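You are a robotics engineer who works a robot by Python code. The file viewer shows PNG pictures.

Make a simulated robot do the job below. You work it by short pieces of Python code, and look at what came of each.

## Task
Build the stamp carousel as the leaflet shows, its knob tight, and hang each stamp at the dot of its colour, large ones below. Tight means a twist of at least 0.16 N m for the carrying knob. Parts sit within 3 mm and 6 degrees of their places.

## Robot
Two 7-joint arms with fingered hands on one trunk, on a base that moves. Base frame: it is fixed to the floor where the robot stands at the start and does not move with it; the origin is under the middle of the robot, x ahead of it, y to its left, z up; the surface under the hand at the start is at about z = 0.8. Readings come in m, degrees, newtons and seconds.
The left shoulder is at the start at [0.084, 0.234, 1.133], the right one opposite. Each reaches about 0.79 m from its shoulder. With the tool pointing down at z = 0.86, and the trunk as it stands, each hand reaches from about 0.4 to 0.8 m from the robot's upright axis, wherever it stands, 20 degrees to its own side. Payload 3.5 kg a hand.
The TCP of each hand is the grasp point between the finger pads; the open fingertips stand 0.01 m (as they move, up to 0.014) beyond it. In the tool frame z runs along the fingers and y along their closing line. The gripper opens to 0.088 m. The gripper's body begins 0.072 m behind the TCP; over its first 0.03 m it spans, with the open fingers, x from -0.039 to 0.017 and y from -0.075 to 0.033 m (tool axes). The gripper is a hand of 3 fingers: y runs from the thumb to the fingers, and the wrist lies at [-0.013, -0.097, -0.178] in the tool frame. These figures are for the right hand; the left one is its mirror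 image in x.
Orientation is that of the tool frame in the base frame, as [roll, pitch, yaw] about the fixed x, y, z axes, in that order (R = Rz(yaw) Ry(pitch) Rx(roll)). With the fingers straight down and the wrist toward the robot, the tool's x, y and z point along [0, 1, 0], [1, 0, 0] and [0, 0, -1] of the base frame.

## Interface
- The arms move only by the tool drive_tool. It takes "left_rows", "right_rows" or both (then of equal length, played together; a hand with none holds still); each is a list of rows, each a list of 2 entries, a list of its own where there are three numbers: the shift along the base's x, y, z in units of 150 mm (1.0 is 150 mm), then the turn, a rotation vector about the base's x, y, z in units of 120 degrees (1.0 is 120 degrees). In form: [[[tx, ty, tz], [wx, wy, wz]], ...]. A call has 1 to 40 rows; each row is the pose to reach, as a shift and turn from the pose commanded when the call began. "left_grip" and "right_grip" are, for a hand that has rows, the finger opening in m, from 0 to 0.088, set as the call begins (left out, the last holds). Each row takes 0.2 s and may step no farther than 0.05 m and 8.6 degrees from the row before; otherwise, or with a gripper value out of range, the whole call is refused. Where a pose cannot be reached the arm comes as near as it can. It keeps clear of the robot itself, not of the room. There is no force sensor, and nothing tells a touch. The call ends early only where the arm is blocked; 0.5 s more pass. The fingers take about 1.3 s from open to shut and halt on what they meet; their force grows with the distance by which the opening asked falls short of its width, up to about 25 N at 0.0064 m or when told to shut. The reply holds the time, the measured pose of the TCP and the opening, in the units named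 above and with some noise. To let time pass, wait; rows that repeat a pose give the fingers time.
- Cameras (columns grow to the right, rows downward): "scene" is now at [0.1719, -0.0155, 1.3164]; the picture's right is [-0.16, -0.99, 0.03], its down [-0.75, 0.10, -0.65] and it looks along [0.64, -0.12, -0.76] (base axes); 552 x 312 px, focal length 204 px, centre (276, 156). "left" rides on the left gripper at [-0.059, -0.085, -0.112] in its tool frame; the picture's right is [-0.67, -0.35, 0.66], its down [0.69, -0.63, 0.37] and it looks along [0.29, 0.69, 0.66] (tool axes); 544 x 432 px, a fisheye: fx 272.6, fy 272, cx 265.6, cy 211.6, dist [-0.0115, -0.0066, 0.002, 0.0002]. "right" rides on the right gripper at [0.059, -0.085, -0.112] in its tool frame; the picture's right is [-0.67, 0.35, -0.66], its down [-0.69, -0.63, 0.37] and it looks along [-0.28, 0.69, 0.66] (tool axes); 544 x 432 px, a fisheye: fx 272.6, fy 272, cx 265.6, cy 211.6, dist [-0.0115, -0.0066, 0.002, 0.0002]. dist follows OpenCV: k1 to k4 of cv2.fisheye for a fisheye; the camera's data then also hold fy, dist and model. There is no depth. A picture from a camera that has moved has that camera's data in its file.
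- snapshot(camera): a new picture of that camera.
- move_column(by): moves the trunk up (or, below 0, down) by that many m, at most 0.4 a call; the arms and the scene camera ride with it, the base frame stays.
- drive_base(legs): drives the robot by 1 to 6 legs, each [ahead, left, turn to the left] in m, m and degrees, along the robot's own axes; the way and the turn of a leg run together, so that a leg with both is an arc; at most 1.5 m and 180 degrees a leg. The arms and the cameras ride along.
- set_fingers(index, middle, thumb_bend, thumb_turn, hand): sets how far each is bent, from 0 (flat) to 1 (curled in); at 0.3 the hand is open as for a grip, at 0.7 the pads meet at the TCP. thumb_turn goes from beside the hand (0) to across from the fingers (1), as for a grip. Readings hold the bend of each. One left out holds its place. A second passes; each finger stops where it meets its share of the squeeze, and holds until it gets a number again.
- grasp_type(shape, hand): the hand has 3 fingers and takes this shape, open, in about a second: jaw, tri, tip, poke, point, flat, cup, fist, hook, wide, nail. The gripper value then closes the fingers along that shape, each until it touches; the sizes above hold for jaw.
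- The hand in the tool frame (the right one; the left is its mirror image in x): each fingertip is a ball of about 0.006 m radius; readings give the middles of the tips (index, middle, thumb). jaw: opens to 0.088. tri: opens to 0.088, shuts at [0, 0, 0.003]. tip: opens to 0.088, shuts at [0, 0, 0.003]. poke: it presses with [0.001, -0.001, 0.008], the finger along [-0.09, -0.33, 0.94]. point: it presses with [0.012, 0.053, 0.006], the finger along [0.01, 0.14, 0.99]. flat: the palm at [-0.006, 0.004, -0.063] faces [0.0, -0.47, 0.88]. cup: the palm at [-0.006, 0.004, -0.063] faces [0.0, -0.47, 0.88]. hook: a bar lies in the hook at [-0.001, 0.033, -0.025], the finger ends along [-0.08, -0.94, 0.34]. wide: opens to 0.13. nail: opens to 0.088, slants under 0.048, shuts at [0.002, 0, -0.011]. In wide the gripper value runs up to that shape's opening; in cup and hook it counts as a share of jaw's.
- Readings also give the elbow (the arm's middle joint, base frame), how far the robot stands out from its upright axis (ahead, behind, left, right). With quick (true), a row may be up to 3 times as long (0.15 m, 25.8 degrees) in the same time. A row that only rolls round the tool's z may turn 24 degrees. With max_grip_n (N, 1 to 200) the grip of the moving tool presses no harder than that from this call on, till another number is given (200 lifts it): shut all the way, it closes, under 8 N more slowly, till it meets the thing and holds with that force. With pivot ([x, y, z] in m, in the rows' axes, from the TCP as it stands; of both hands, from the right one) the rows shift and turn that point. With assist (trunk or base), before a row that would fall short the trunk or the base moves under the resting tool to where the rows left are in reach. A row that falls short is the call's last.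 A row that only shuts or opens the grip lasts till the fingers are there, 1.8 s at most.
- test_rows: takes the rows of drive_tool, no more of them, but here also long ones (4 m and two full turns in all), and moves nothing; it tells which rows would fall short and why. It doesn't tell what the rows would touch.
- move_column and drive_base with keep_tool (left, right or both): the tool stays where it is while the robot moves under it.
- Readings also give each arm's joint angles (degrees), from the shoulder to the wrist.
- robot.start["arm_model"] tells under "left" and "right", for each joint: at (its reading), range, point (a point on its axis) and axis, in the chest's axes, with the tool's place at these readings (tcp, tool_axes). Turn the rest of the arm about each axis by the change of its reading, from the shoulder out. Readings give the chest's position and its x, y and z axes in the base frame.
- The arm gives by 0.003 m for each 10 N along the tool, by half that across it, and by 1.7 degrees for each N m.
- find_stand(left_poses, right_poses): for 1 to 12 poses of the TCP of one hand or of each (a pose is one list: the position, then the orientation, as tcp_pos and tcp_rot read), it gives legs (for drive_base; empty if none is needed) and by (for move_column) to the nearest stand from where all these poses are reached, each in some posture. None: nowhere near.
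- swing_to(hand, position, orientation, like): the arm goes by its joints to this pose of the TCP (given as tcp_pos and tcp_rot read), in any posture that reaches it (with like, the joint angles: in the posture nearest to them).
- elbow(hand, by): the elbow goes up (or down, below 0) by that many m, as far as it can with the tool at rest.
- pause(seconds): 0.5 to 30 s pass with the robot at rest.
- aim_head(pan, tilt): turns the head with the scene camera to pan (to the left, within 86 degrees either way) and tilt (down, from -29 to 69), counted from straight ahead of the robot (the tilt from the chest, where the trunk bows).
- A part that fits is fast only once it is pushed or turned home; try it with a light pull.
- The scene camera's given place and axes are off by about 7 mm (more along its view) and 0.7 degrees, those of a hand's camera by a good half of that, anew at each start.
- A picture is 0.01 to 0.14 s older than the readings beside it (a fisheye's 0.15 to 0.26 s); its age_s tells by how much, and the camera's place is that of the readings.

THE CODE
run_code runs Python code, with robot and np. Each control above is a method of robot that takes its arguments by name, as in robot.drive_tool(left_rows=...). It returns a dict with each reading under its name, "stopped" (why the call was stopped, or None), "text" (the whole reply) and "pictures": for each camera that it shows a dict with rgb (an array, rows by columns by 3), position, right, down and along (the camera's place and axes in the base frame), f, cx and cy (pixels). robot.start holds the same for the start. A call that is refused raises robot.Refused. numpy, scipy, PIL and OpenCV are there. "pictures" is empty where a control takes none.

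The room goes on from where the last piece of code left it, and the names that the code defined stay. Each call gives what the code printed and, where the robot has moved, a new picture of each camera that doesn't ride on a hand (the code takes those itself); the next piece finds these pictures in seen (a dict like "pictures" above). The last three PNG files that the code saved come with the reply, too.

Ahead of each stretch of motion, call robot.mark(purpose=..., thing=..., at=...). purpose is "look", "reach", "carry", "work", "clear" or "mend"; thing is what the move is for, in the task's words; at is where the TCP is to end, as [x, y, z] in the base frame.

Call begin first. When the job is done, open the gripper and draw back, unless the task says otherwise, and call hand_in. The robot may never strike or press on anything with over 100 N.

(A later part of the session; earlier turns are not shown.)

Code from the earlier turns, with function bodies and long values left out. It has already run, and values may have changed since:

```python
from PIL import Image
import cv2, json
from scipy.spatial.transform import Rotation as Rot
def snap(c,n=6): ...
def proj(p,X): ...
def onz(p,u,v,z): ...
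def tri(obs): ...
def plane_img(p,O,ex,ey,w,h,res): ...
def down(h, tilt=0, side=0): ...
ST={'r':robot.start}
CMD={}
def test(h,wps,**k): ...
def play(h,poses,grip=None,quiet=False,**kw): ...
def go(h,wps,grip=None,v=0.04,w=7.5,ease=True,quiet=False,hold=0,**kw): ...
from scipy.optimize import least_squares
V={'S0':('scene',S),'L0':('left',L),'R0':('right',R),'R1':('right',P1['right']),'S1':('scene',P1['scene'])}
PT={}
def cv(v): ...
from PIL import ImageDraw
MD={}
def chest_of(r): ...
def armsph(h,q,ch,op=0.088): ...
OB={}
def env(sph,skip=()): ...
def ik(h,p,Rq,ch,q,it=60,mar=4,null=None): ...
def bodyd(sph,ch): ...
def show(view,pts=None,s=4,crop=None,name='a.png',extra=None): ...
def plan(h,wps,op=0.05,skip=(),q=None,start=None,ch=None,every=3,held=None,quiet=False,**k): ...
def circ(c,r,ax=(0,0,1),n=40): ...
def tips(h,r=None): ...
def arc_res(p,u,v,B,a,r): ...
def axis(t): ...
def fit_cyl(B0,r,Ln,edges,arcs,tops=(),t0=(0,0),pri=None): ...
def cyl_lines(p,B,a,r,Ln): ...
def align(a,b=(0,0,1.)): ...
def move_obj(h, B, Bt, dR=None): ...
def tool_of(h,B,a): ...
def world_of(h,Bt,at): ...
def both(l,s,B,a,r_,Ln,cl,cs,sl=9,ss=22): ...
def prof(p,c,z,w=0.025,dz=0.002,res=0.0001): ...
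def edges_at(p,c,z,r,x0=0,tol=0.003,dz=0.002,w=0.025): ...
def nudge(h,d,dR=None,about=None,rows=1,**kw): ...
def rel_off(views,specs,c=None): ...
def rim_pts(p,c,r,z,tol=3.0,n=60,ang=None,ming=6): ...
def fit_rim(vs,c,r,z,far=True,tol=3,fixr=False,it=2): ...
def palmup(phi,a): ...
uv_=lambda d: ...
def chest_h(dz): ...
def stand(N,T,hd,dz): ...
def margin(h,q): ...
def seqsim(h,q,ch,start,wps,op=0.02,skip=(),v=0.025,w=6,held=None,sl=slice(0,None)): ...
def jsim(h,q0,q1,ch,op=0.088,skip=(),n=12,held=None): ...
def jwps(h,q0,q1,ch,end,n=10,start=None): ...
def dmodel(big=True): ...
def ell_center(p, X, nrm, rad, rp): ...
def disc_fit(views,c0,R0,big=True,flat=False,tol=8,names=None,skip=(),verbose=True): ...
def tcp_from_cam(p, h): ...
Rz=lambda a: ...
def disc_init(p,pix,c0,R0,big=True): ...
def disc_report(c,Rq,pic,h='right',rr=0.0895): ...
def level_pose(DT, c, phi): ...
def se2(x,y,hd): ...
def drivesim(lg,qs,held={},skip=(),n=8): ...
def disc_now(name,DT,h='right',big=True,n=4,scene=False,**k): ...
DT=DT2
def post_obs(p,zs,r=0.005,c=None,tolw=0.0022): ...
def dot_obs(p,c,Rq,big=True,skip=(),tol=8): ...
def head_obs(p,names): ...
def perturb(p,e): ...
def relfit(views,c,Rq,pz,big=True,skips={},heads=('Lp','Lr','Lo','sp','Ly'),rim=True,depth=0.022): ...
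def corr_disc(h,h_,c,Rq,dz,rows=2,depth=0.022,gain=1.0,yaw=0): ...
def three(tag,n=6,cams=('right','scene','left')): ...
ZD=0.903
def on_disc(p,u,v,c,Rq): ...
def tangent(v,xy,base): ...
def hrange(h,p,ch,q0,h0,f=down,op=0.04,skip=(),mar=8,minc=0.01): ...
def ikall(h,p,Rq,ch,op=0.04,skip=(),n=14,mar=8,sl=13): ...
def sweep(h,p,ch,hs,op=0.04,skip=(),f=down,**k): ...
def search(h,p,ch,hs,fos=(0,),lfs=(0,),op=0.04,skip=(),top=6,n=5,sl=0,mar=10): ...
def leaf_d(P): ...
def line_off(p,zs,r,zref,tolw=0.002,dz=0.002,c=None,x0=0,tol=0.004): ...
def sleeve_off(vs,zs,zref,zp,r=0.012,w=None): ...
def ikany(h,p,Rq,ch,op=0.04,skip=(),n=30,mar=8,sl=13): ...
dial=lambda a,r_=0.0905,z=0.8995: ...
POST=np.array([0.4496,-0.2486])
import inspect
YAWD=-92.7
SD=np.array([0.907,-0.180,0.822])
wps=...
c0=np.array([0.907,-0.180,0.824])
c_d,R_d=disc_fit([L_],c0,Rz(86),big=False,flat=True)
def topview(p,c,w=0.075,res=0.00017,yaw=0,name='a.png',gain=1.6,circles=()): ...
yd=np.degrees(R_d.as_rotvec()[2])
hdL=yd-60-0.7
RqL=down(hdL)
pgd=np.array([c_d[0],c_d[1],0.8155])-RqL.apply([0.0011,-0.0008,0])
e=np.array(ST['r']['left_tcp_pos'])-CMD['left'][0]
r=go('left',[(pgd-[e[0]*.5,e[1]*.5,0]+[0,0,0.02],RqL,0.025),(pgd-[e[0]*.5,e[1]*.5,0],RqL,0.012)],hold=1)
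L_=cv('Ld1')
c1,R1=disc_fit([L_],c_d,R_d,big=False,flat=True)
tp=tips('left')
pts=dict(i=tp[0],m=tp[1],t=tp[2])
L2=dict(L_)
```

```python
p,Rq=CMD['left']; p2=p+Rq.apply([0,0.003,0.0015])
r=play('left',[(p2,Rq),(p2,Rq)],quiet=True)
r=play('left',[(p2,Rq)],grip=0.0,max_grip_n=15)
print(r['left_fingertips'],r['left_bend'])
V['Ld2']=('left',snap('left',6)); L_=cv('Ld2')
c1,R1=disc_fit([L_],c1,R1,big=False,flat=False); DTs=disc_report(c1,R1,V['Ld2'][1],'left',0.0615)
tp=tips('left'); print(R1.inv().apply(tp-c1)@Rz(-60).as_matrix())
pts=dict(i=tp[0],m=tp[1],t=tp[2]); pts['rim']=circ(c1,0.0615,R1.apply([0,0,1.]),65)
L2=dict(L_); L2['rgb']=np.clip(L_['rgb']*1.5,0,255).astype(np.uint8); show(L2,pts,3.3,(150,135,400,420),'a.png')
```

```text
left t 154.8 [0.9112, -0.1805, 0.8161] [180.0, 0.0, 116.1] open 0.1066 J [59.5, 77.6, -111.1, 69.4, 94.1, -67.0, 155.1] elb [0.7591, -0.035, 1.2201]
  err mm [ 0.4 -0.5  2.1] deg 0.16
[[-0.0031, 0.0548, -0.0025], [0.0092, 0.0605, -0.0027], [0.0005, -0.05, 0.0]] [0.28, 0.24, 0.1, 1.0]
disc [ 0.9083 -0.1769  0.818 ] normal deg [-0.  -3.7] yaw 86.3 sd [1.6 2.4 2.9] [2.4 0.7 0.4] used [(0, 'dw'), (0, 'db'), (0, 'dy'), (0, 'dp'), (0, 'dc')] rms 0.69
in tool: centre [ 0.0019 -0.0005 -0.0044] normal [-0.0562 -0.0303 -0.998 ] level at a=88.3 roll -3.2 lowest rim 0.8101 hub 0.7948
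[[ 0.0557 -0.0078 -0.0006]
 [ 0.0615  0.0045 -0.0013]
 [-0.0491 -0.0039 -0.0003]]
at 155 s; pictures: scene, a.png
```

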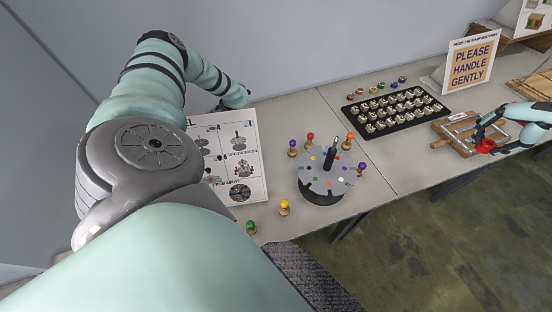

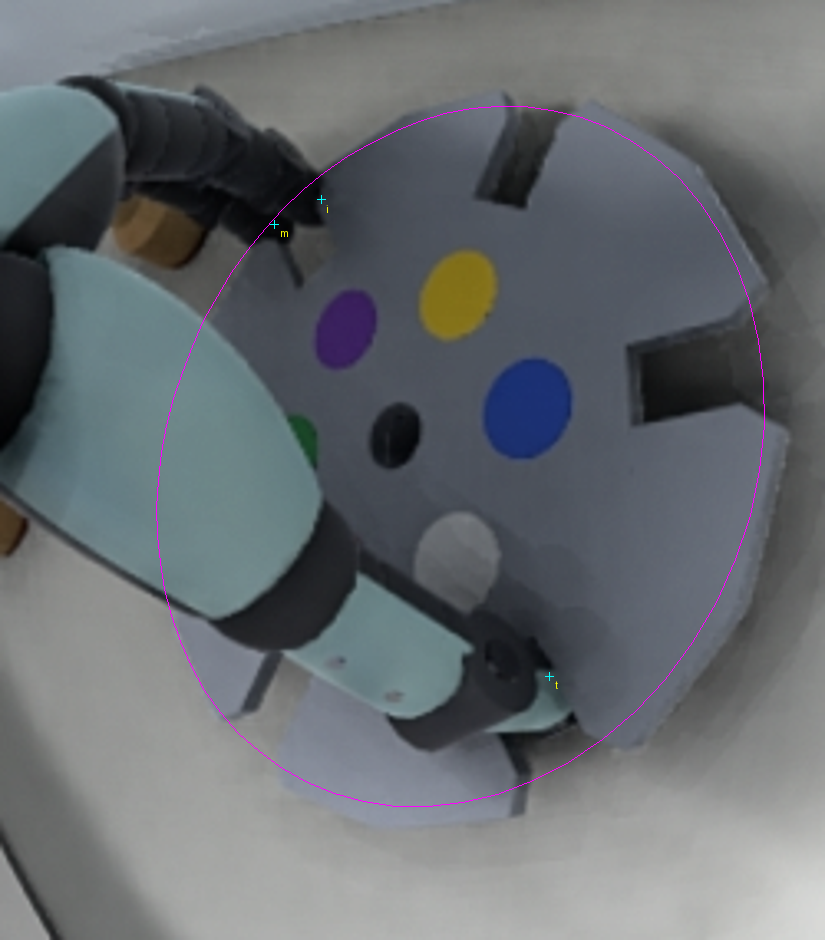

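```python
robot.mark(purpose='carry',thing='small disc',at=[float(POST[0]),float(POST[1]),1.007])
p,Rq=CMD['left']
r=go('left',[(p+[0,0,0.022],Rq,0.008)])
print(r['left_fingertips'],r['left_bend'])
V['Ld3']=('left',snap('left',6)); L_=cv('Ld3')
t_,Rh=tcp_from_cam(V['Ld3'][1],'left')
c1,R1=disc_fit([L_],t_+Rh.apply([0,0,-0.009]),Rz(86.5),big=False,flat=False); DTs=disc_report(c1,R1,V['Ld3'][1],'left',0.0615)
tp=tips('left')
pts=dict(i=tp[0],m=tp[1],t=tp[2]); pts['rim']=circ(c1,0.0615,R1.apply([0,0,1.]),65)
L2=dict(L_); L2['rgb']=np.clip(L_['rgb']*1.5,0,255).astype(np.uint8); show(L2,pts,3.3,(150,135,400,420),'a.png')
```

```text
left t 156.3 [0.9099, -0.1809, 0.8367] [179.9, -0.1, 115.9] open 0.1021 J [61.9, 80.8, -110.8, 73.2, 94.3, -69.6, 155.7] elb [0.7647, -0.0273, 1.2346]
  err mm [-0.9 -0.9  0.7] deg 0.15
[[-0.0055, 0.0535, -0.0005], [0.0093, 0.0585, -0.0019], [0.0005, -0.05, 0.0]] [0.29, 0.24, 0.38, 0.98]
disc [ 0.9074 -0.1795  0.8373] normal deg [ 2.2 -4.2] yaw 86.3 sd [1.5 2.3 2.8] [2.5 0.7 0.4] used [(0, 'dw'), (0, 'db'), (0, 'dy'), (0, 'dp'), (0, 'dc')] rms 0.71
in tool: centre [ 0.0014 -0.0013 -0.0036] normal [-0.078  -0.0013 -0.9969] level at a=89.9 roll -4.5 lowest rim 0.8282 hub 0.8138
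at 156 s; pictures: scene, a.png
```

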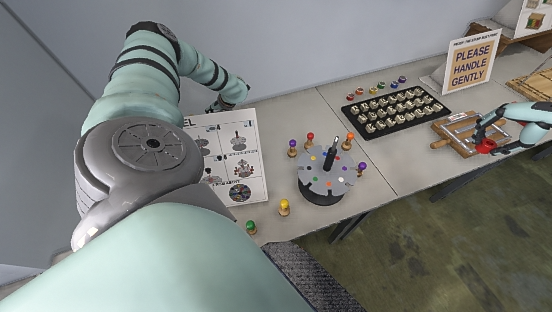

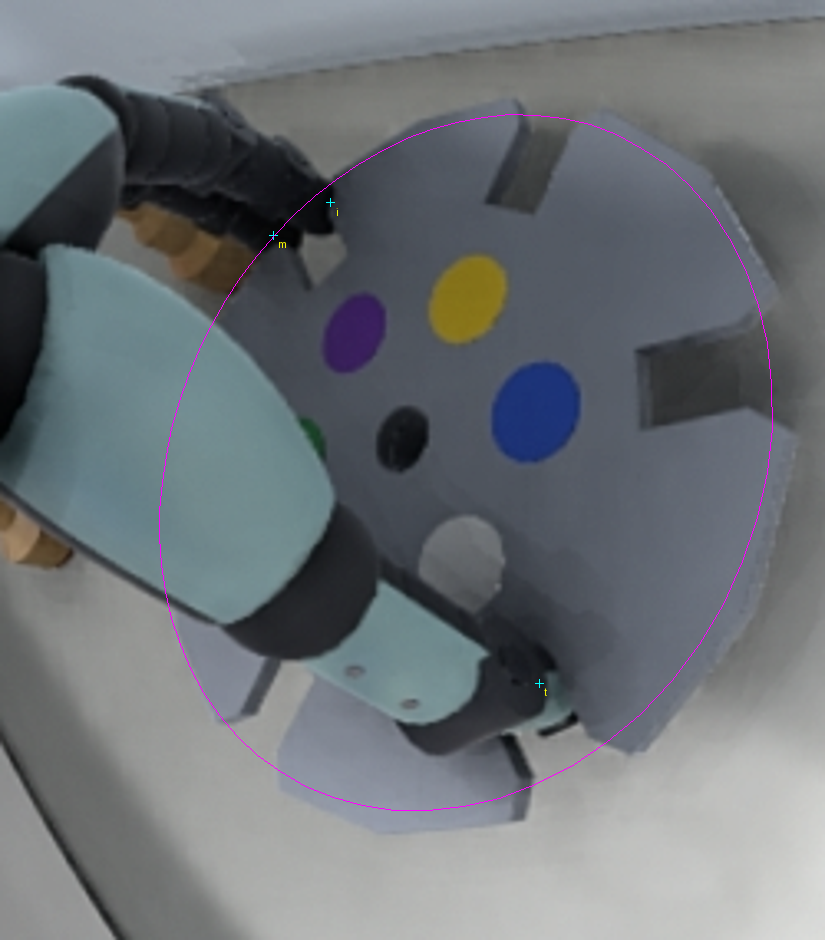

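```python
def outline(big=False,z=0):
    n,rb,rt,rf,rv=(8,0.0693,0.085,0.090,0.0905) if big else (6,0.041,0.056,0.061,0.0615)
    segs=[]
    for k in range(n):
        Rk=Rz(360/n*k); P=lambda x,y: Rk.apply([x,y,z])
        mid=rv*uv_(360/n*(k+.5))+[0,0,z]; mid0=rv*uv_(360/n*(k-.5))+[0,0,z]
        pl=[mid0,P(rf,-.0095),P(rt,-.0056),P(rb,-.0056),P(rb,.0056),P(rt,.0056),P(rf,.0095),mid]
        segs+=[(pl[i],pl[i+1]) for i in range(7)]
    return segs
def esamples(big=False,dots=True,out=True):
    S=[]
    if out:
        for a,b in outline(big):
            L=np.linalg.norm(b-a); m=max(2,int(L/0.003))
            for t in np.linspace(0.2,0.8,m): S.append((a+(b-a)*t,(b-a)/L,'o'))
    if dots:
        for n,X in dmodel(big).items():
            r_=0.0054 if n[1]=='c' else 0.0075
            if big and n[1]=='c': continue
            for a in range(0,360,20): S.append((X+r_*uv_(a),uv_(a+90),n))
    return S
def find_edges(p,W,Tn,tol,thr=6):
    im=cv2.GaussianBlur(np.asarray(p['rgb'],np.float32),(0,0),0.5)
    uv=proj(p,W); t=proj(p,W+Tn*0.0005)-uv; t/=np.linalg.norm(t,axis=1)[:,None]; nn=np.c_[-t[:,1],t[:,0]]
    s=np.arange(-tol-1,tol+1.01,0.25); prof=0
    for o in (-0.8,0,0.8):
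        G=(uv+t*o)[:,None,:]+nn[:,None,:]*s[None,:,None]
        prof=prof+cv2.remap(im,G[...,0].astype(np.float32),G[...,1].astype(np.float32),cv2.INTER_CUBIC)/3
    g=np.linalg.norm(prof[:,4:]-prof[:,:-4],axis=2); ss=s[2:-2]; out=[]
    for i in range(len(W)):
        gi=g[i]; pk=[j for j in range(1,len(gi)-1) if gi[j]>=gi[j-1] and gi[j]>gi[j+1] and gi[j]>max(thr,0.4*gi.max())]
        if not pk or not(2<uv[i,0]<im.shape[1]-3 and 2<uv[i,1]<im.shape[0]-3): continue
        j=min(pk,key=lambda j:abs(ss[j])); d=ss[j]+0.25*0.5*(gi[j-1]-gi[j+1])/(gi[j-1]-2*gi[j]+gi[j+1])
        out.append((i,uv[i]+nn[i]*d,nn[i]))
    return out
def efit(views,c,Rq,S,tols=(3,2,1.5,1),flat=False,masks=None,verbose=True,pri=None):
    X=np.array([s[0] for s in S]); Tn=np.array([s[1] for s in S]); c=np.array(c,float)
    for tol in tols:
        data=[]
        for k,p in enumerate(views):
            E=find_edges(p,c+Rq.apply(X),Rq.apply(Tn),tol)
            if masks and masks[k] is not None: E=[e for e in E if masks[k](e[1])]
            if E: data.append((p,np.array([e[0] for e in E]),np.array([e[1] for e in E]),np.array([e[2] for e in E])))
        def f(x):
            R2=Rot.from_rotvec(x[3:])*Rq; r_=[((proj(p,c+x[:3]+R2.apply(X[I]))-U)*Nn).sum(1)/0.25 for p,I,U,Nn in data]
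            if flat: r_.append(R2.apply([0,0,1])[:2]/0.0005)
            if pri: r_.append(pri(c+x[:3],R2))
            return np.concatenate(r_)
        s=least_squares(f,np.zeros(6),loss='cauchy',x_scale=[.001]*3+[.01]*3); c=c+s.x[:3]; Rq=Rot.from_rotvec(s.x[3:])*Rq
    nz=Rq.apply([0,0,1]); e1=Rq.apply([1,0,0])
    if verbose: print('efit',np.round(c,4),'normal',np.round(np.degrees(np.arcsin(nz[:2])),1),'yaw %.1f'%np.degrees(np.arctan2(e1[1],e1[0])),'n',len(s.fun),'inl',int((np.abs(s.fun)<2).sum()),'med %.2f'%(np.median(np.abs(s.fun))*.25))
    return c,Rq
def dlines(c,Rq,big=False):
    o={'o%d'%i:c+Rq.apply(np.linspace(a,b,4)) for i,(a,b) in enumerate(outline(big))}
    for n,X in dmodel(big).items(): o[n]=circ(c+Rq.apply(X),0.0054 if n[1]=='c' else 0.0075,Rq.apply([0,0,1.]),25)
    return o
SS=esamples(False)
px=lambda u,v:np.array([150+u/3.3-0.5,135+v/3.3-0.5])
man=[(Rz(180).apply([0.041,0.0056,0]),px(637,352)),(Rz(180).apply([0.041,-0.0056,0]),px(641,430)),(Rz(180).apply([0.056,-0.0056,0]),px(750,407)),(Rz(180).apply([0.061,-0.0095,0]),px(797,432)),
     (Rz(240).apply([0.041,0.0056,0]),px(485,203)),(Rz(240).apply([0.041,-0.0056,0]),px(533,214)),(Rz(240).apply([0.061,-0.0095,0]),px(604,111)),(Rz(120).apply([0.061,0.0095,0]),px(628,752)),(np.zeros(3),px(402,438))]
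s=least_squares(lambda x:np.concatenate([proj(L_,c1+x[:3]+(Rot.from_rotvec(x[3:])*R1).apply(X))-u for X,u in man]),np.zeros(6),x_scale=[.001]*3+[.01]*3); print(np.round(s.fun,1))
c2,R2=efit([L_],c1+s.x[:3],Rot.from_rotvec(s.x[3:])*R1,SS); DTs=disc_report(c2,R2,V['Ld3'][1],'left',0.0615)
show(L2,dlines(c2,R2),3.3,(150,135,400,420),'a.png')
for nm in ('Ld0','Ld1','Ld2'):
    p_=cv(nm); t_,Rh=tcp_from_cam(V[nm][1],'left')
    ca,Ra=efit([p_],*((c_d,R_d) if nm=='Ld0' else (t_+Rh.apply([0.0006,0.0022,-0.0082]),R_d) if nm=='Ld1' else (t_+Rh.apply(DTs[0]),Rh*DTs[1])),SS,tols=(4,3,2,1.5,1)); disc_report(ca,Ra,V[nm][1],'left',0.0615)
```

```text
[ 0.5  0.1  0.7  0.   0.   0.4 -2.  -0.7 -0.  -0.3  1.   0.2 -0.  -0.2  0.7  0.6 -0.8 -0.1]
efit [ 0.9043 -0.1839  0.8429] normal [ 2.  -0.1] yaw 86.1 n 218 inl 178 med 0.21
in tool: centre [-0.0012 -0.0061 -0.0092] normal [-0.0117  0.0264 -0.9996] level at a=91.5 roll -0.7 lowest rim 0.8368 hub 0.8203
efit [ 0.9061 -0.1811  0.8246] normal [-0.1  0.1] yaw 86.6 n 277 inl 247 med 0.19
in tool: centre [-0.0019  0.0008  0.0553] normal [ 0.0072 -0.0065 -1.    ] level at a=89.6 roll 0.4 lowest rim 0.8204 hub 0.8025
efit [ 0.9078 -0.1786  0.8228] normal [0.  0.2] yaw 86.7 n 209 inl 164 med 0.21
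in tool: centre [ 0.0003  0.0016 -0.0089] normal [ 0.0054 -0.0031 -1.    ] level at a=89.8 roll 0.3 lowest rim 0.8186 hub 0.8007
efit [ 0.9054 -0.1812  0.8234] normal [0.  0.3] yaw 86.0 n 205 inl 172 med 0.19
in tool: centre [-0.0006 -0.005  -0.0097] normal [ 0.006   0.0009 -1.    ] level at a=90.1 roll 0.3 lowest rim 0.8190 hub 0.8013
at 156 s; pictures: a.png
```

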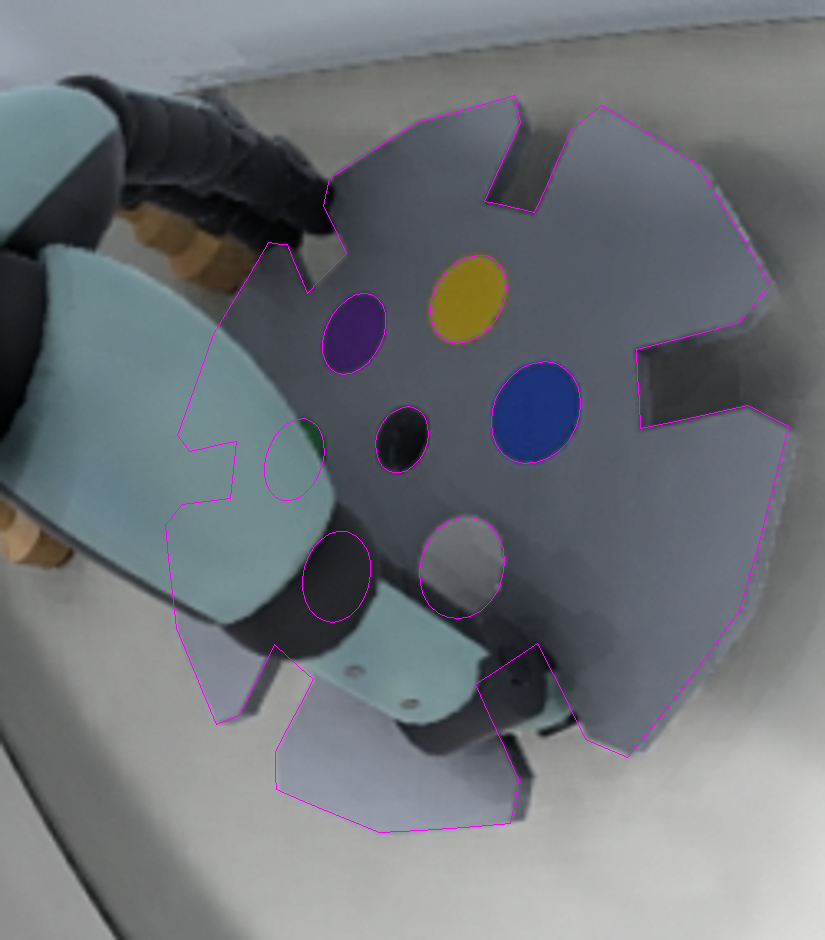

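```python
OB.pop('d',None)
heldS=np.array([[*(DTs[0]+0.055*uv_(a)+[0,0,0.002]),0.008] for a in range(0,360,30)]+[[*(DTs[0]+[0,0,0.012]),0.02]])
def tool_for(c,Rq,DT): 
    Rh=Rq*DT[1].inv(); return np.array(c)-Rh.apply(DT[0]),Rh
pT,RT=tool_for([*POST,1.095],Rz(YAWD),DTs); print(pT,RT.as_euler('xyz',degrees=True))
p,Rq=CMD['left']
for h1,h2 in ((-5,-70),(-15,-90)):
    wps=[(p+[-0.004,-0.003,0.08],down(22)),(np.array([0.83,-0.235,1.05]),down(h1)),(np.array([0.64,-0.29,1.12]),down(h2)),(pT+[0.03,-0.005,0.02],down(-145)),(pT,RT),(pT-[0,0,0.08],RT)]
    q,w_,f_=plan('left',wps,op=0.11,skip=('table','post','slL'),every=6,held=heldS); print(h1,h2,w_,f_)
print(test('left',wps[:-1]))
```

```text
[ 0.4445 -0.2525  1.0859] [178.4856   0.6677 -62.8116]
0 [ 0.91  -0.181  0.851]  [  63   83 -111   75   94  -71  155] elbz 1.24 [(37, 'back', 37), (41, 'sy', 4)] arm (55, 'leaf', 28) body 307
6 [ 0.895 -0.191  0.936]  [  74   94 -109   89   93  -81  153] elbz 1.29 [(48, 'back', 36), (90, 'leaf', 29)] arm (90, 'leaf', 29) body 317
12 [ 0.853 -0.22   1.01 ]  [  83  101 -104  102   92  -90  146] elbz 1.32 [(67, 'back', 3), (109, 'leaf', 15)] arm (109, 'leaf', 15) body 316
18 [ 0.806 -0.242  1.059]  [  88  104 -100  110   91  -93  135] elbz 1.33 [(97, 'back', 3), (98, 'leaf', 42)] arm (117, 'leaf', 15) body 298
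24 [ 0.753 -0.257  1.078]  [ 91 105 -97 118  88 -88 124] elbz 1.34 [(68, 'leaf', 2), (137, 'back', 4)] arm (114, 'leaf', 14) body 274
30 [ 0.701 -0.272  1.098]  [ 93 105 -95 122  87 -82 110] elbz 1.34 [(59, 'leaf', 2), (175, 'wall', 24)] arm (121, 'leaf', 14) body 253
36 [ 0.648 -0.288  1.117]  [ 95 102 -92 124  89 -76  94] elbz 1.34 [(75, 'leaf', 42), (186, 'wall', 24)] arm (142, 'leaf', 14) body 237
42 [ 0.607 -0.283  1.117]  [ 95 102 -91 126  90 -65  76] elbz 1.34 [(79, 'leaf', 42), (186, 'wall', 24)] arm (144, 'leaf', 14) body 215
48 [ 0.567 -0.276  1.114]  [ 94 101 -90 128  94 -56  56] elbz 1.34 [(88, 'leaf', 42), (190, 'D', 44)] arm (147, 'leaf', 14) body 189
54 [ 0.527 -0.268  1.11 ]  [ 94  98 -89 127 103 -50  35] elbz 1.34 [(106, 'leaf', 42), (185, 'D', 44)] arm (157, 'leaf', 14) body 174
60 [ 0.488 -0.26   1.107]  [ 93  93 -88 125 115 -48  13] elbz 1.34 [(129, 'leaf', 2), (181, 'D', 44)] arm (170, 'leaf', 15) body 167
66 [ 0.444 -0.252  1.066]  [ 87  85 -88 124 116 -42  -2] elbz 1.32 [(140, 'D', 44), (150, 'leaf', 2)] arm (151, 'leaf', 29) body 163
70 [ 0.444 -0.252  1.006]  [ 80  81 -91 122 104 -34  -2] elbz 1.29 [(80, 'D', 44), (103, 'slS', 44)] arm (104, 'leaf', 29) body 166
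-5 -70 (37, 'back', 37) False
0 [ 0.91  -0.181  0.851]  [  63   83 -111   75   94  -71  155] elbz 1.24 [(37, 'back', 37), (41, 'sy', 4)] arm (55, 'leaf', 28) body 307
6 [ 0.897 -0.19   0.933]  [  73   94 -109   89   92  -80  152] elbz 1.29 [(46, 'back', 36), (86, 'sy', 1)] arm (88, 'leaf', 29) body 318
12 [ 0.86  -0.214  0.997]  [  80  102 -105  102   87  -85  142] elbz 1.32 [(62, 'back', 3), (103, 'leaf', 16)] arm (103, 'leaf', 16) body 319
18 [ 0.822 -0.237  1.053]  [  86  107 -100  110   86  -85  127] elbz 1.33 [(84, 'back', 3), (109, 'leaf', 42)] arm (119, 'leaf', 15) body 306
24 [ 0.777 -0.25   1.07 ]  [ 88 109 -98 116  83 -79 113] elbz 1.33 [(78, 'leaf', 41), (119, 'back', 4)] arm (115, 'leaf', 15) body 288
30 [ 0.732 -0.263  1.086]  [ 90 109 -96 120  83 -72  97] elbz 1.34 [(58, 'leaf', 2), (150, 'wall', 24)] arm (117, 'leaf', 14) body 273
36 [ 0.687 -0.276  1.103]  [ 92 108 -94 122  87 -64  79] elbz 1.34 [(56, 'leaf', 2), (155, 'wall', 24)] arm (126, 'leaf', 14) body 263
42 [ 0.642 -0.289  1.119]  [ 94 106 -92 121  95 -59  59] elbz 1.34 [(73, 'leaf', 2), (169, 'wall', 24)] arm (145, 'leaf', 14) body 241
48 [ 0.589 -0.28   1.116]  [ 94 104 -92 124 100 -52  42] elbz 1.34 [(79, 'leaf', 2), (180, 'wall', 24)] arm (144, 'leaf', 14) body 208
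54 [ 0.536 -0.27   1.111]  [ 94  99 -91 125 108 -49  25] elbz 1.34 [(100, 'leaf', 2), (185, 'D', 44)] arm (154, 'leaf', 14) body 184
60 [ 0.482 -0.259  1.107]  [ 93  93 -89 125 117 -48   8] elbz 1.34 [(132, 'leaf', 2), (181, 'D', 44)] arm (172, 'leaf', 15) body 169
66 [ 0.444 -0.252  1.05 ]  [ 86  85 -90 124 113 -39  -3] elbz 1.31 [(124, 'D', 44), (140, 'leaf', 29)] arm (140, 'leaf', 29) body 164
69 [ 0.444 -0.252  1.006]  [ 81  81 -92 122 105 -34  -2] elbz 1.29 [(80, 'D', 44), (103, 'slS', 44)] arm (105, 'leaf', 29) body 166
-15 -90 (37, 'back', 37) False
every row is in reach
left fingertips at the last pose, as now bent (base frame): [[0.393, -0.273, 1.088], [0.395, -0.287, 1.089], [0.488, -0.23, 1.085]]
{'stopped': None, 'text': 'every row is in reach\nleft fingertips at the last pose, as now bent (base frame): [[0.393, -0.273, 1.088], [0.395, -0.287, 1.089], [0.488, -0.23, 1.085]]', 'every row is in reach': '', 'left fingertips at the last pose, as now bent (base frame)': [[0.393, -0.273, 1.088], [0.395, -0.287, 1.089], [0.488, -0.23, 1.085]], 'pictures': {}}
at 156 s; pictures: scene
```

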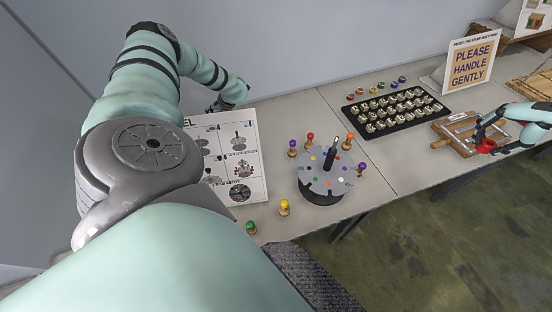

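```python
wps=[(p+[-0.004,-0.003,0.08],down(22),0.03),(np.array([0.83,-0.235,1.05]),down(-5)),(np.array([0.64,-0.295,1.125]),down(-70)),(pT+[0.03,-0.005,0.02],down(-145)),(pT,RT,0.02)]
r=go('left',wps,v=0.04,w=7.5)
print(r['left_fingertips'])
R_,S_,L_=three('e0',6)
t_,Rh=tcp_from_cam(V['Le0'][1],'left')
c2,R2=efit([L_],t_+Rh.apply(DTs[0]),Rh*DTs[1],SS,tols=(4,3,2,1.5,1)); DTs2=disc_report(c2,R2,V['Le0'][1],'left',0.0615)
pl=dlines(c2,R2); pl['tip']=np.array([*POST,1.0465]); pl['ax']=np.array([[*POST,z] for z in np.linspace(0.9,1.0465,8)])
show(L_,pl,2,None,'a.png')
u,v=proj(S_,np.array([*POST,1.03])); show(S_,pl,7,(int(u-60),int(v-60),int(u+60),int(v+60)),'b.png')
u,v=proj(R_,np.array([*POST,1.03])); print(u,v); show(R_,pl,2,None,'c.png')
```

```text
left t 163.4 [0.4434, -0.2516, 1.0868] [178.4, 0.6, -63.0] open 0.0063 J [89.2, 87.1, -86.2, 124.7, 119.4, -45.0, -1.5] elb [0.7493, -0.0298, 1.3252]
  err mm [-1.1  0.9  0.9] deg 0.22
[[-0.005, 0.0112, 0.0036], [0.0078, 0.0025, 0.0039], [0.0009, -0.0158, 0.0033]]
efit [ 0.4476 -0.2517  1.0918] normal [-0.1  0.7] yaw -91.4 n 77 inl 43 med 0.40
in tool: centre [-0.0007 -0.0058 -0.0081] normal [-0.0211  0.0227 -0.9995] level at a=91.3 roll -1.2 lowest rim 1.0870 hub 1.0696
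168.8034817643643 65.15704311100964
at 163 s; pictures: scene, a.png, b.png, c.png
```

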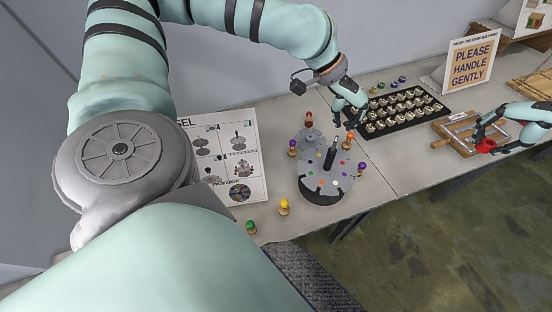

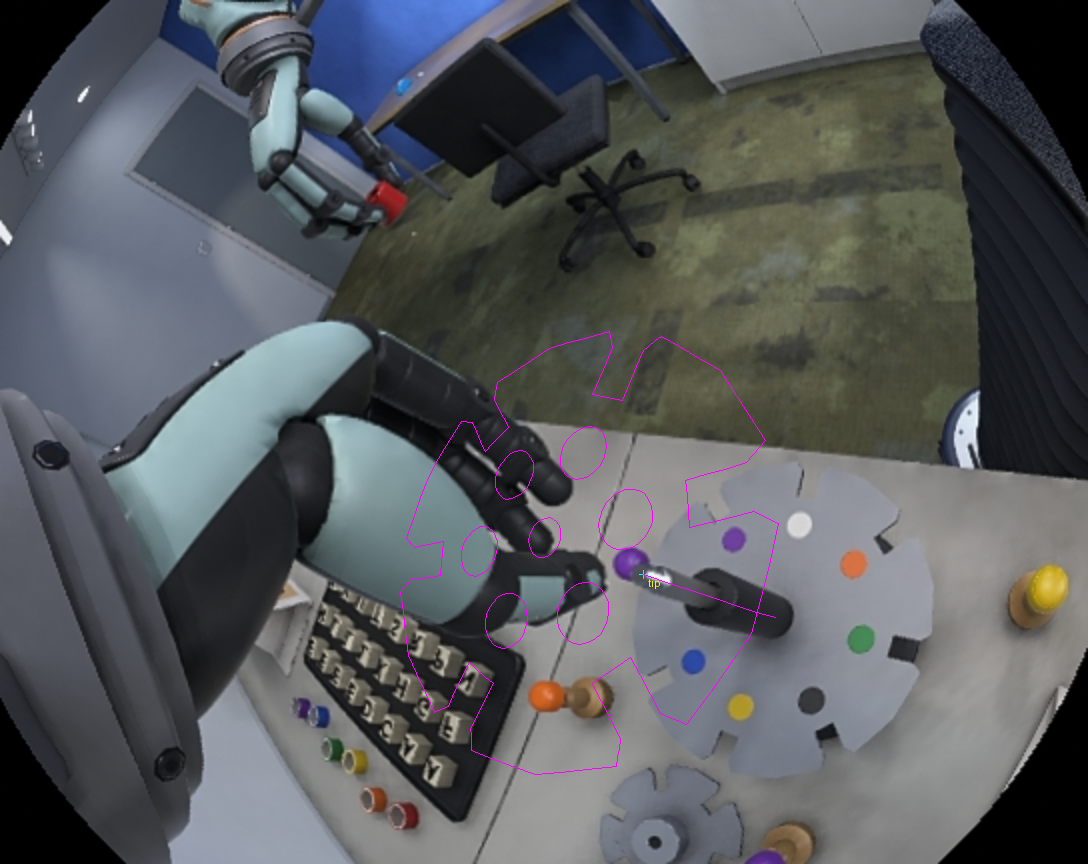

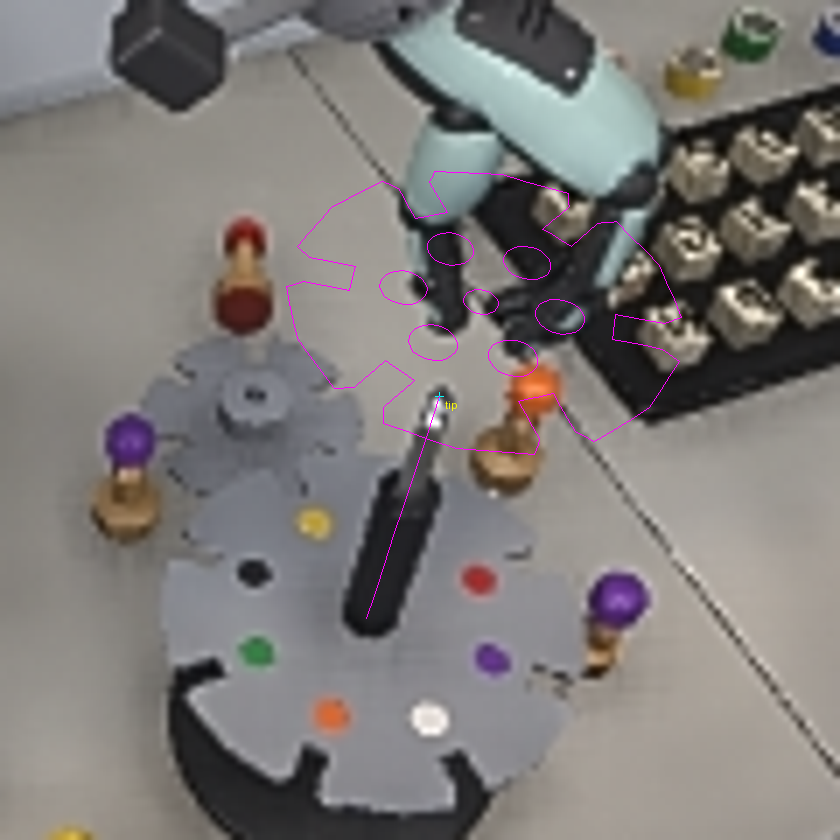

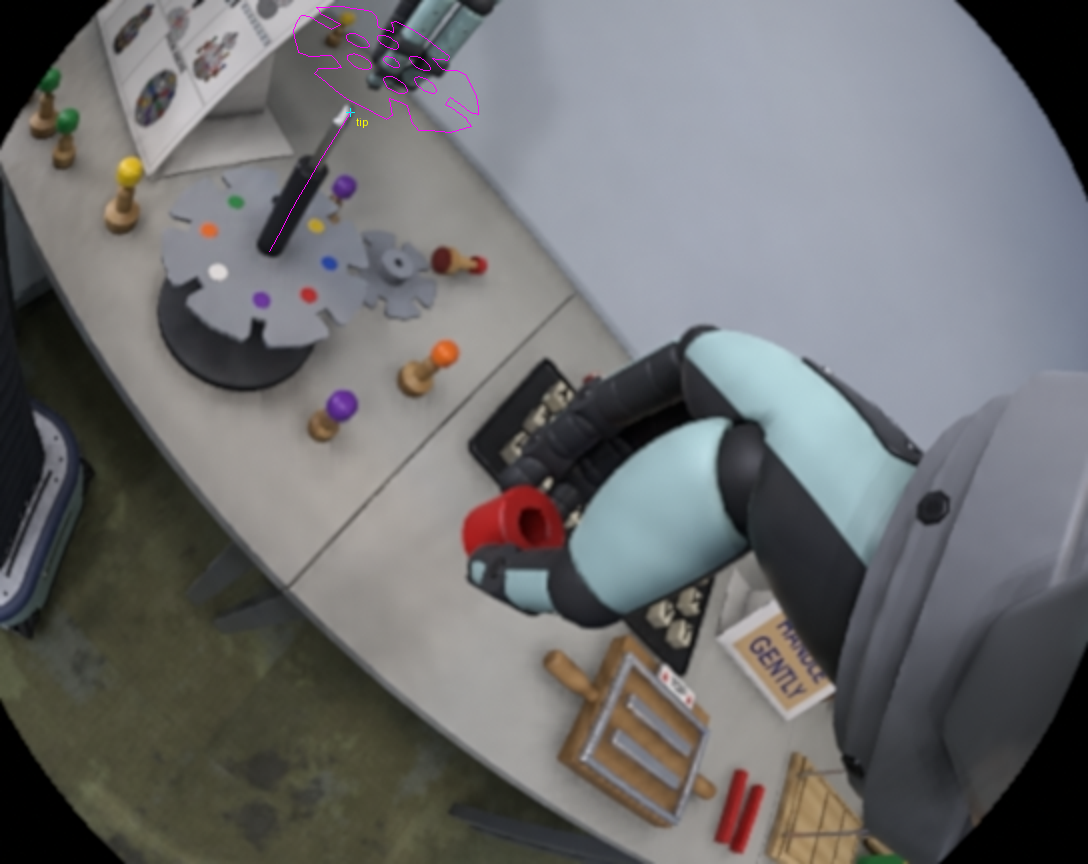

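```python
a=onz(R_,398/2-.5,262/2-.5,0.824); b=onz(L_,655/2-.5,843/2-.5,0.824); u,v=proj(S_,np.array([*POST,1.03])); c_=onz(S_,int(u-60)+255/7-.5,int(v-60)+395/7-.5,0.824); print(a,b,c_)
cF=np.array([*((a+b+c_)/3)[:2],0.806])
for nm,p_ in (('a.png',S_),('b.png',R_),('c.png',L_)):
    pts={k:PT[k] for k in ('Lp','Lo','Ly','sp','Lr')}; pts['rim']=circ(cF,0.0615,np.array([0,0,1.]),49); pts['hub']=circ(cF+[0,0,0.018],0.019,np.array([0,0,1.]),33)
    u,v=proj(p_,cF); w=50 if nm=='a.png' else 70
    show(p_,pts,450/w,(int(u-w),int(v-w),int(u+w),int(v+w)),nm)
cD,RD=disc_fit([L_,S_,R_],np.array([*POST,ZD]),Rz(YAWD),big=True,flat=True,tol=8)
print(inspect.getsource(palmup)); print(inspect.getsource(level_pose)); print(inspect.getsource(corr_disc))
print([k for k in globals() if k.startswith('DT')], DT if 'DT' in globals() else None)
```

```text
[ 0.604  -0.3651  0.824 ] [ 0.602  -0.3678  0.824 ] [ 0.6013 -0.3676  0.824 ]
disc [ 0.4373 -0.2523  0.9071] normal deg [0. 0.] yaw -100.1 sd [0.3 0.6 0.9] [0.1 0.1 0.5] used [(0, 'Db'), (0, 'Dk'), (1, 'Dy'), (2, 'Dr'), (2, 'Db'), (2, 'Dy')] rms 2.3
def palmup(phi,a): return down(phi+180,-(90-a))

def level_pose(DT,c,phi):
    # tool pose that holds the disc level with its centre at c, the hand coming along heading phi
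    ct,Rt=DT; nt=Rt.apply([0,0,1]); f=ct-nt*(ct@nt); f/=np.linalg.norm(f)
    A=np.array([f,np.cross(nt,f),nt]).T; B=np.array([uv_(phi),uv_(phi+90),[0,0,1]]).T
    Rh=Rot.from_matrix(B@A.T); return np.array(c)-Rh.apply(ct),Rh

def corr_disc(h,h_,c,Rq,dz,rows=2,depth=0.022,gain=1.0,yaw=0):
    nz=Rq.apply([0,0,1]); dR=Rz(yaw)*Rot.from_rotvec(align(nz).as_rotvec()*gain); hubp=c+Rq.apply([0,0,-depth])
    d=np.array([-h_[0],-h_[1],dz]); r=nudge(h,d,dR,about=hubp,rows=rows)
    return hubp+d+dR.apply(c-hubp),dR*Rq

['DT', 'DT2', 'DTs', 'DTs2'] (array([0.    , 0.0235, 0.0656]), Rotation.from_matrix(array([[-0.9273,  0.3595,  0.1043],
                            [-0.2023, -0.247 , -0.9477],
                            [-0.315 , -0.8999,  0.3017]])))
at 163 s; pictures: a.png, b.png, c.png
```

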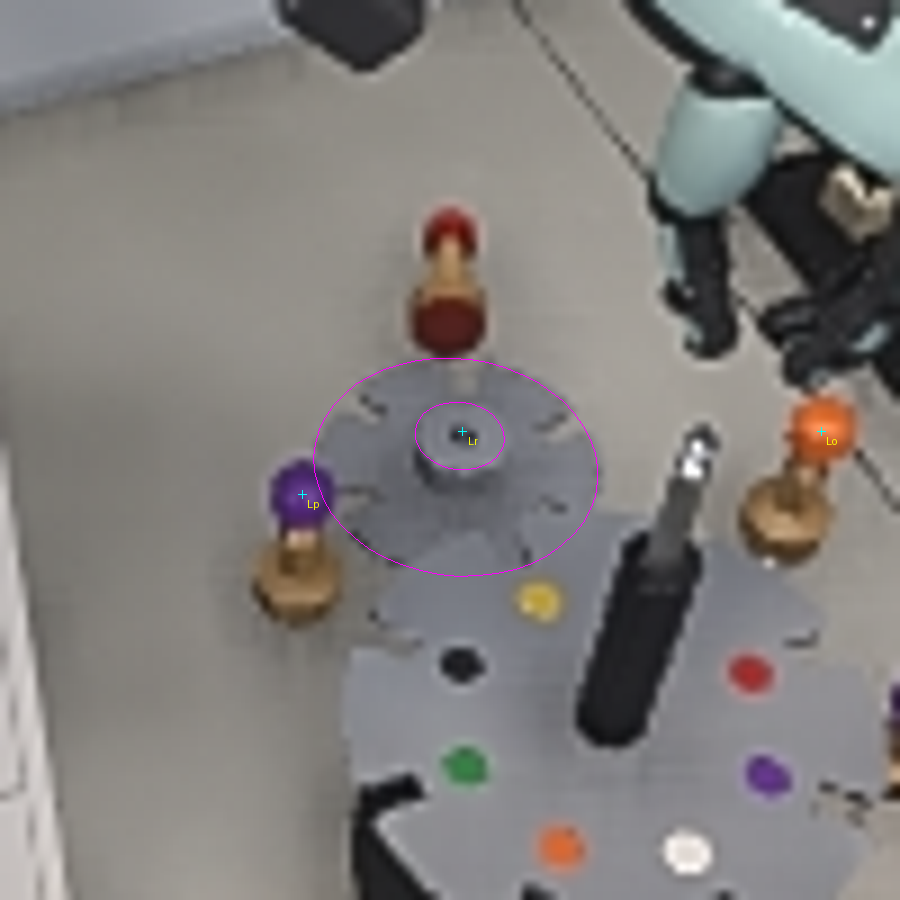

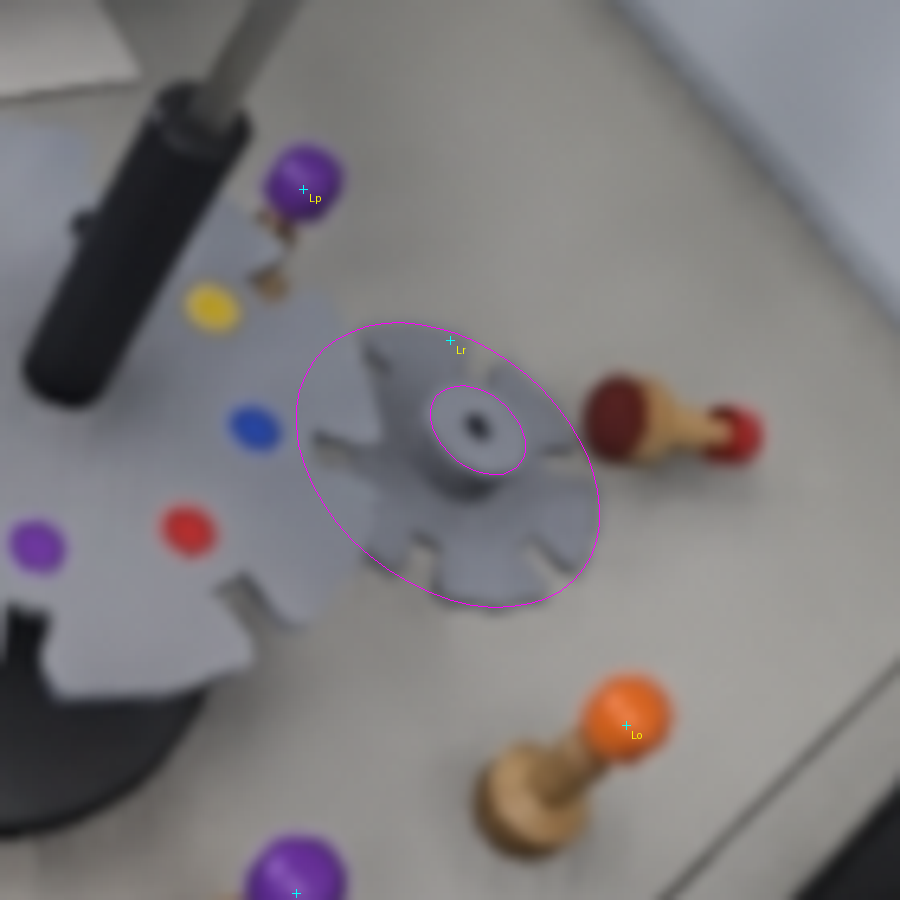

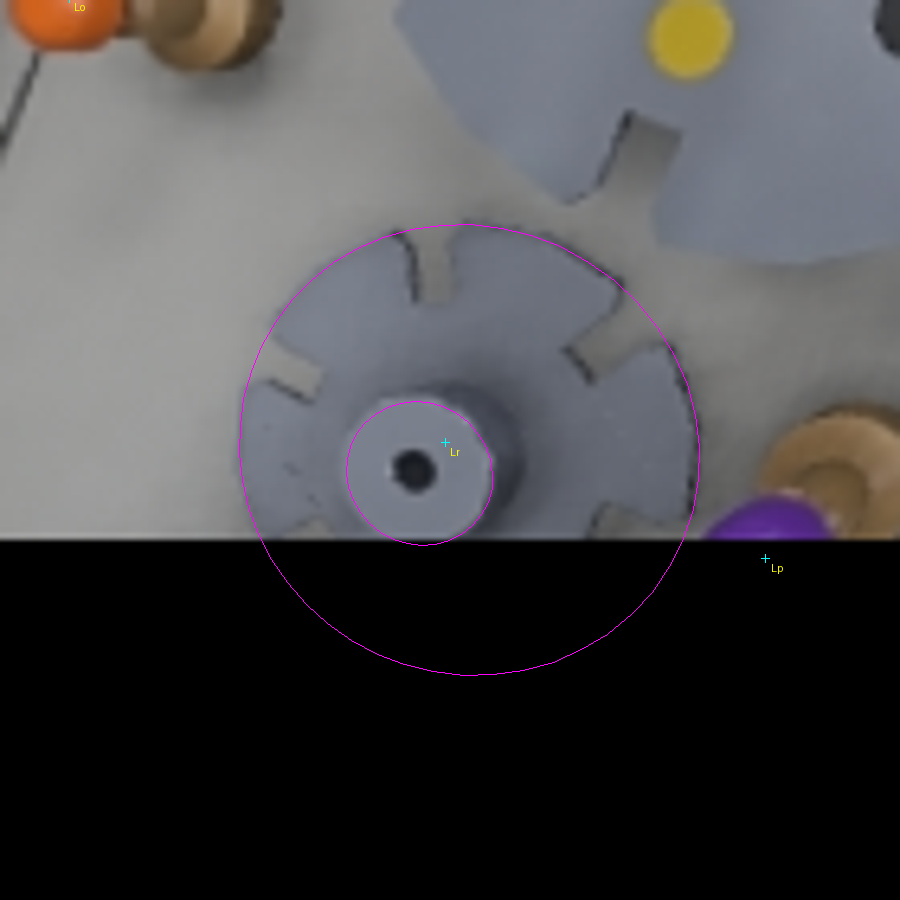

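```python
pix={'Dp':(734,539),'Dw':(799,524),'Do':(853,564),'Dg':(861,638),'Dk':(811,701),'Dy':(741,706),'Db':(693,661)}
pix={k:np.array(v)/2-.5 for k,v in pix.items()}
cD,RD=disc_init(L_,pix,np.array([*POST,ZD]),Rz(YAWD)); 
SL=esamples(True)
cD,RD=efit([L_],cD,RD,SL,flat=True)
for p_ in (S_,R_): efit([p_],cD,RD,SL,flat=True)
cD,RD=efit([L_,S_,R_],cD,RD,SL,flat=True)
print('before drop'); efit([cv('Lb0')],np.array([*POST,ZD]),Rz(YAWD),SL,flat=True)
# red stamp: foot centre and head centre
uS,vS=proj(S_,cF); uR,vR=proj(R_,cF)
ps=lambda u,v:(int(uS-50)+u/9-.5,int(vS-50)+v/9-.5); pr=lambda u,v:(int(uR-70)+u*70/450-.5,int(vR-70)+v*70/450-.5)
ft=tri([(S_,*ps(449,323)),(R_,*pr(615,418))]); hdp=tri([(S_,*ps(449,235)),(R_,*pr(735,435))]); print(ft,hdp)
print(onz(S_,*ps(449,323),0.820),onz(R_,*pr(615,418),0.820),onz(S_,*ps(449,235),0.8145),onz(R_,*pr(735,435),0.8145))
```

```text
efit [ 0.449  -0.2499  0.9005] normal [ 0. -0.] yaw -115.0 n 364 inl 306 med 0.17
efit [ 0.4494 -0.2508  0.8997] normal [-0.  0.] yaw -115.0 n 382 inl 329 med 0.21
efit [ 0.4512 -0.2467  0.9032] normal [-0.  0.] yaw -114.9 n 333 inl 242 med 0.29
efit [ 0.4491 -0.2498  0.9011] normal [ 0.  -0.3] yaw -115.0 n 881 inl 675 med 0.24
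before drop
efit [ 0.4503 -0.2476  0.9004] normal [0. 0.] yaw -91.0 n 365 inl 324 med 0.15
(array([ 0.6469, -0.4117,  0.8263]), [array([-0. ,  0.2]), array([ 0.2, -0.1])]) (array([ 0.689 , -0.4627,  0.8182]), [array([ 0. , -0.1]), array([-0.1,  0. ])])
[ 0.6509 -0.4174  0.82  ] [ 0.6538 -0.4132  0.82  ] [ 0.6911 -0.4656  0.8145] [ 0.6943 -0.4646  0.8145]
at 163 s; pictures: none, as the robot has not moved
```

```python
YAWD=-115.0
OB.pop('Lr',None); 
RF=np.array([0.651,-0.415,0.820]); RH=np.array([0.692,-0.465,0.8145])
OB['Lr1']=(RF[:2]+[0.004,-0.005],0.022,0.8,0.839); OB['Lr2']=(RH[:2],0.016,0.8,0.828); OB['dF']=(cF[:2],0.0615,0.8,0.806); OB['dH']=(cF[:2],0.019,0.8,0.824)
chb=chest_of(ST['r'])
def ikgen(h,p,Rq,ch,op=0.02,skip=(),n=12,mar=8,seed=0):
    r_=np.random.default_rng(seed); rg=np.array(MD[h]['rng'],float); res=[]
    for i in range(n):
        s_=np.array([r_.uniform(0,120),r_.uniform(10,100),r_.uniform(-120,0),r_.uniform(40,120),r_.uniform(-150,150),r_.uniform(-140,-20),r_.uniform(-160,160)])
        q,ok=ik(h,np.array(p),Rq,ch,s_,mar=mar,it=80)
        if not ok or q[5]>-8: continue
        sp=armsph(h,q,ch,op); e=env(sp,skip); c_,nm=min((v[6:].min(),k) for k,v in e.items()); b=bodyd(sp,ch)
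        res.append((min(c_,b),q,nm if c_<b else 'body'))
    res.sort(key=lambda x:-min(x[0],0.06)-0.001*min(margin(h,x[1]),30)); return res
for phi in (-90,-60,-30,0,30,60):
    Rq=palmup(phi,-15); p=np.array([*POST,1.04])-0.036*uv_(phi)
    res=ikgen('right',p,Rq,chb,skip=('post','slL'))
    print(phi,[(round(c*1000),n,np.round(q).astype(int).tolist()) for c,q,n in res[:3]])
print(ST['r']['right_joint angles'])
```

```text
-90 []
-60 [(3, 'body', [70, 5, -88, 109, 29, -107, -54]), (3, 'body', [86, 4, -98, 109, 39, -108, -37]), (3, 'body', [50, 2, -77, 109, 13, -101, -79])]
-30 [(71, 'body', [45, 19, -65, 115, 25, -56, -126]), (83, 'body', [101, 19, -114, 115, 2, -60, -39]), (83, 'body', [95, 22, -109, 115, 3, -58, -48])]
0 [(86, 'D', [88, 32, -103, 99, -113, -10, 21]), (86, 'D', [99, 27, -116, 99, -88, -24, 12]), (86, 'D', [94, 30, -110, 99, -97, -17, 13])]
30 [(86, 'D', [100, 14, -124, 61, -129, -70, 75]), (86, 'D', [100, 13, -126, 61, -126, -71, 74]), (86, 'D', [93, 17, -111, 61, -148, -66, 82])]
60 []
[77.9, 43.1, -52.6, 86.9, 116.3, -81.8, 7.7]
at 163 s; pictures: none, as the robot has not moved
```

```python
for phi in (-180,-160,-140,-120,-100,-80):
    Rq=palmup(phi,-15); p=np.array([*POST,1.02])-0.036*uv_(phi)
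    res=ikgen('left',p,Rq,chb,skip=('post','slL'),n=16)
    print('L',phi,[(round(c*1000),n,np.round(q).astype(int).tolist()) for c,q,n in res[:3]])
for phi in (-40,-30,-20,-10,0,10,20,30):
    Rq=palmup(phi,-15); p=np.array([*POST,1.02])-0.036*uv_(phi)
    res=ikgen('right',p,Rq,chb,skip=('post','slL'),n=16)
    print('R',phi,[(round(c*1000),n,np.round(q).astype(int).tolist()) for c,q,n in res[:4]])
pH=np.array([cF[0],cF[1],0.818])
for h in ('left','right'):
    for x in search(h,pH,chb,range(-180,180,30),(0,),(0,),op=0.06,skip=('dF','dH','table'),top=6,n=3,mar=6): print(h,x)
```

```text
L -180 [(15, 'leaf', [79, 81, -115, 98, -153, -64, 65]), (15, 'leaf', [78, 81, -114, 98, -154, -64, 66]), (15, 'leaf', [75, 81, -111, 98, -156, -64, 67])]
L -160 [(-47, 'leaf', [1, 25, 17, 114, 124, -104, 153]), (-47, 'leaf', [68, 91, -107, 116, -146, -37, 47]), (-47, 'leaf', [66, 91, -104, 116, -148, -37, 48])]
L -140 [(12, 'leaf', [16, 91, -52, 131, -97, -10, -15]), (12, 'leaf', [57, 94, -101, 132, -86, -25, -16]), (12, 'leaf', [52, 95, -94, 132, -87, -23, -17])]
L -120 []
L -100 []
L -80 []
R -40 [(53, 'body', [47, 15, -73, 113, 12, -67, -104]), (53, 'body', [85, 17, -103, 114, 13, -74, -52]), (53, 'body', [62, 19, -85, 114, 11, -70, -83]), (53, 'body', [93, 14, -109, 113, 14, -76, -42])]
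R -30 [(66, 'D', [59, 24, -81, 113, 12, -52, -100]), (66, 'D', [44, 19, -67, 113, 21, -53, -125]), (66, 'D', [92, 21, -110, 113, 0, -58, -48]), (66, 'D', [97, 19, -114, 113, 0, -60, -40])]
R -20 [(66, 'D', [71, 29, -89, 110, 6, -33, -95]), (66, 'D', [59, 28, -77, 110, 22, -35, -121]), (66, 'D', [96, 23, -115, 110, -18, -43, -40]), (66, 'D', [98, 23, -116, 110, -19, -45, -37])]
R -10 [(66, 'D', [77, 31, -95, 105, -9, -14, -86]), (66, 'D', [72, 31, -88, 105, 16, -14, -117]), (66, 'D', [95, 26, -115, 104, -45, -29, -27]), (66, 'D', [94, 27, -113, 105, -45, -27, -30])]
R 0 [(66, 'D', [86, 30, -103, 97, -115, -11, 21]), (66, 'D', [92, 28, -111, 97, -97, -19, 12]), (66, 'D', [98, 25, -118, 97, -87, -26, 12]), (66, 'D', [65, 30, -78, 97, 107, -18, 146])]
R 10 [(66, 'D', [94, 25, -113, 87, -130, -31, 50]), (66, 'D', [99, 23, -121, 87, -115, -36, 43]), (66, 'D', [102, 20, -126, 86, -106, -41, 40]), (66, 'D', [70, 29, -80, 87, 147, -31, 112])]
R 20 [(66, 'D', [99, 18, -124, 74, -124, -53, 61]), (66, 'D', [93, 21, -114, 74, -142, -48, 68]), (66, 'D', [102, 16, -128, 74, -118, -56, 58]), (66, 'D', [67, 23, -73, 74, 151, -53, 112])]
R 30 [(66, 'D', [97, 12, -124, 58, -129, -71, 74]), (66, 'D', [52, -2, -23, 58, 121, -107, 135]), (66, 'D', [98, 11, -127, 58, -126, -72, 73]), (66, 'D', [91, 15, -111, 58, -148, -67, 81])]
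left (16, 'Lr1', 0, 0, 0, [89, 33, -139, 65, 113, -68, 163])
left (12, 'D', -90, 0, 0, [85, 56, -135, 86, 11, -23, 138])
left (3, 'Lr1', -30, 0, 0, [87, 43, -133, 80, 78, -60, 156])
left (1, 'Lr1', -60, 0, 0, [84, 52, -130, 88, 48, -47, 142])
left (0, 'leaf', -150, 0, 0, [57, 59, -86, 59, 155, -46, -71])
left (-1, 'leaf', -120, 0, 0, [65, 65, -102, 77, 122, -11, -26])
at 163 s; pictures: none, as the robot has not moved
```

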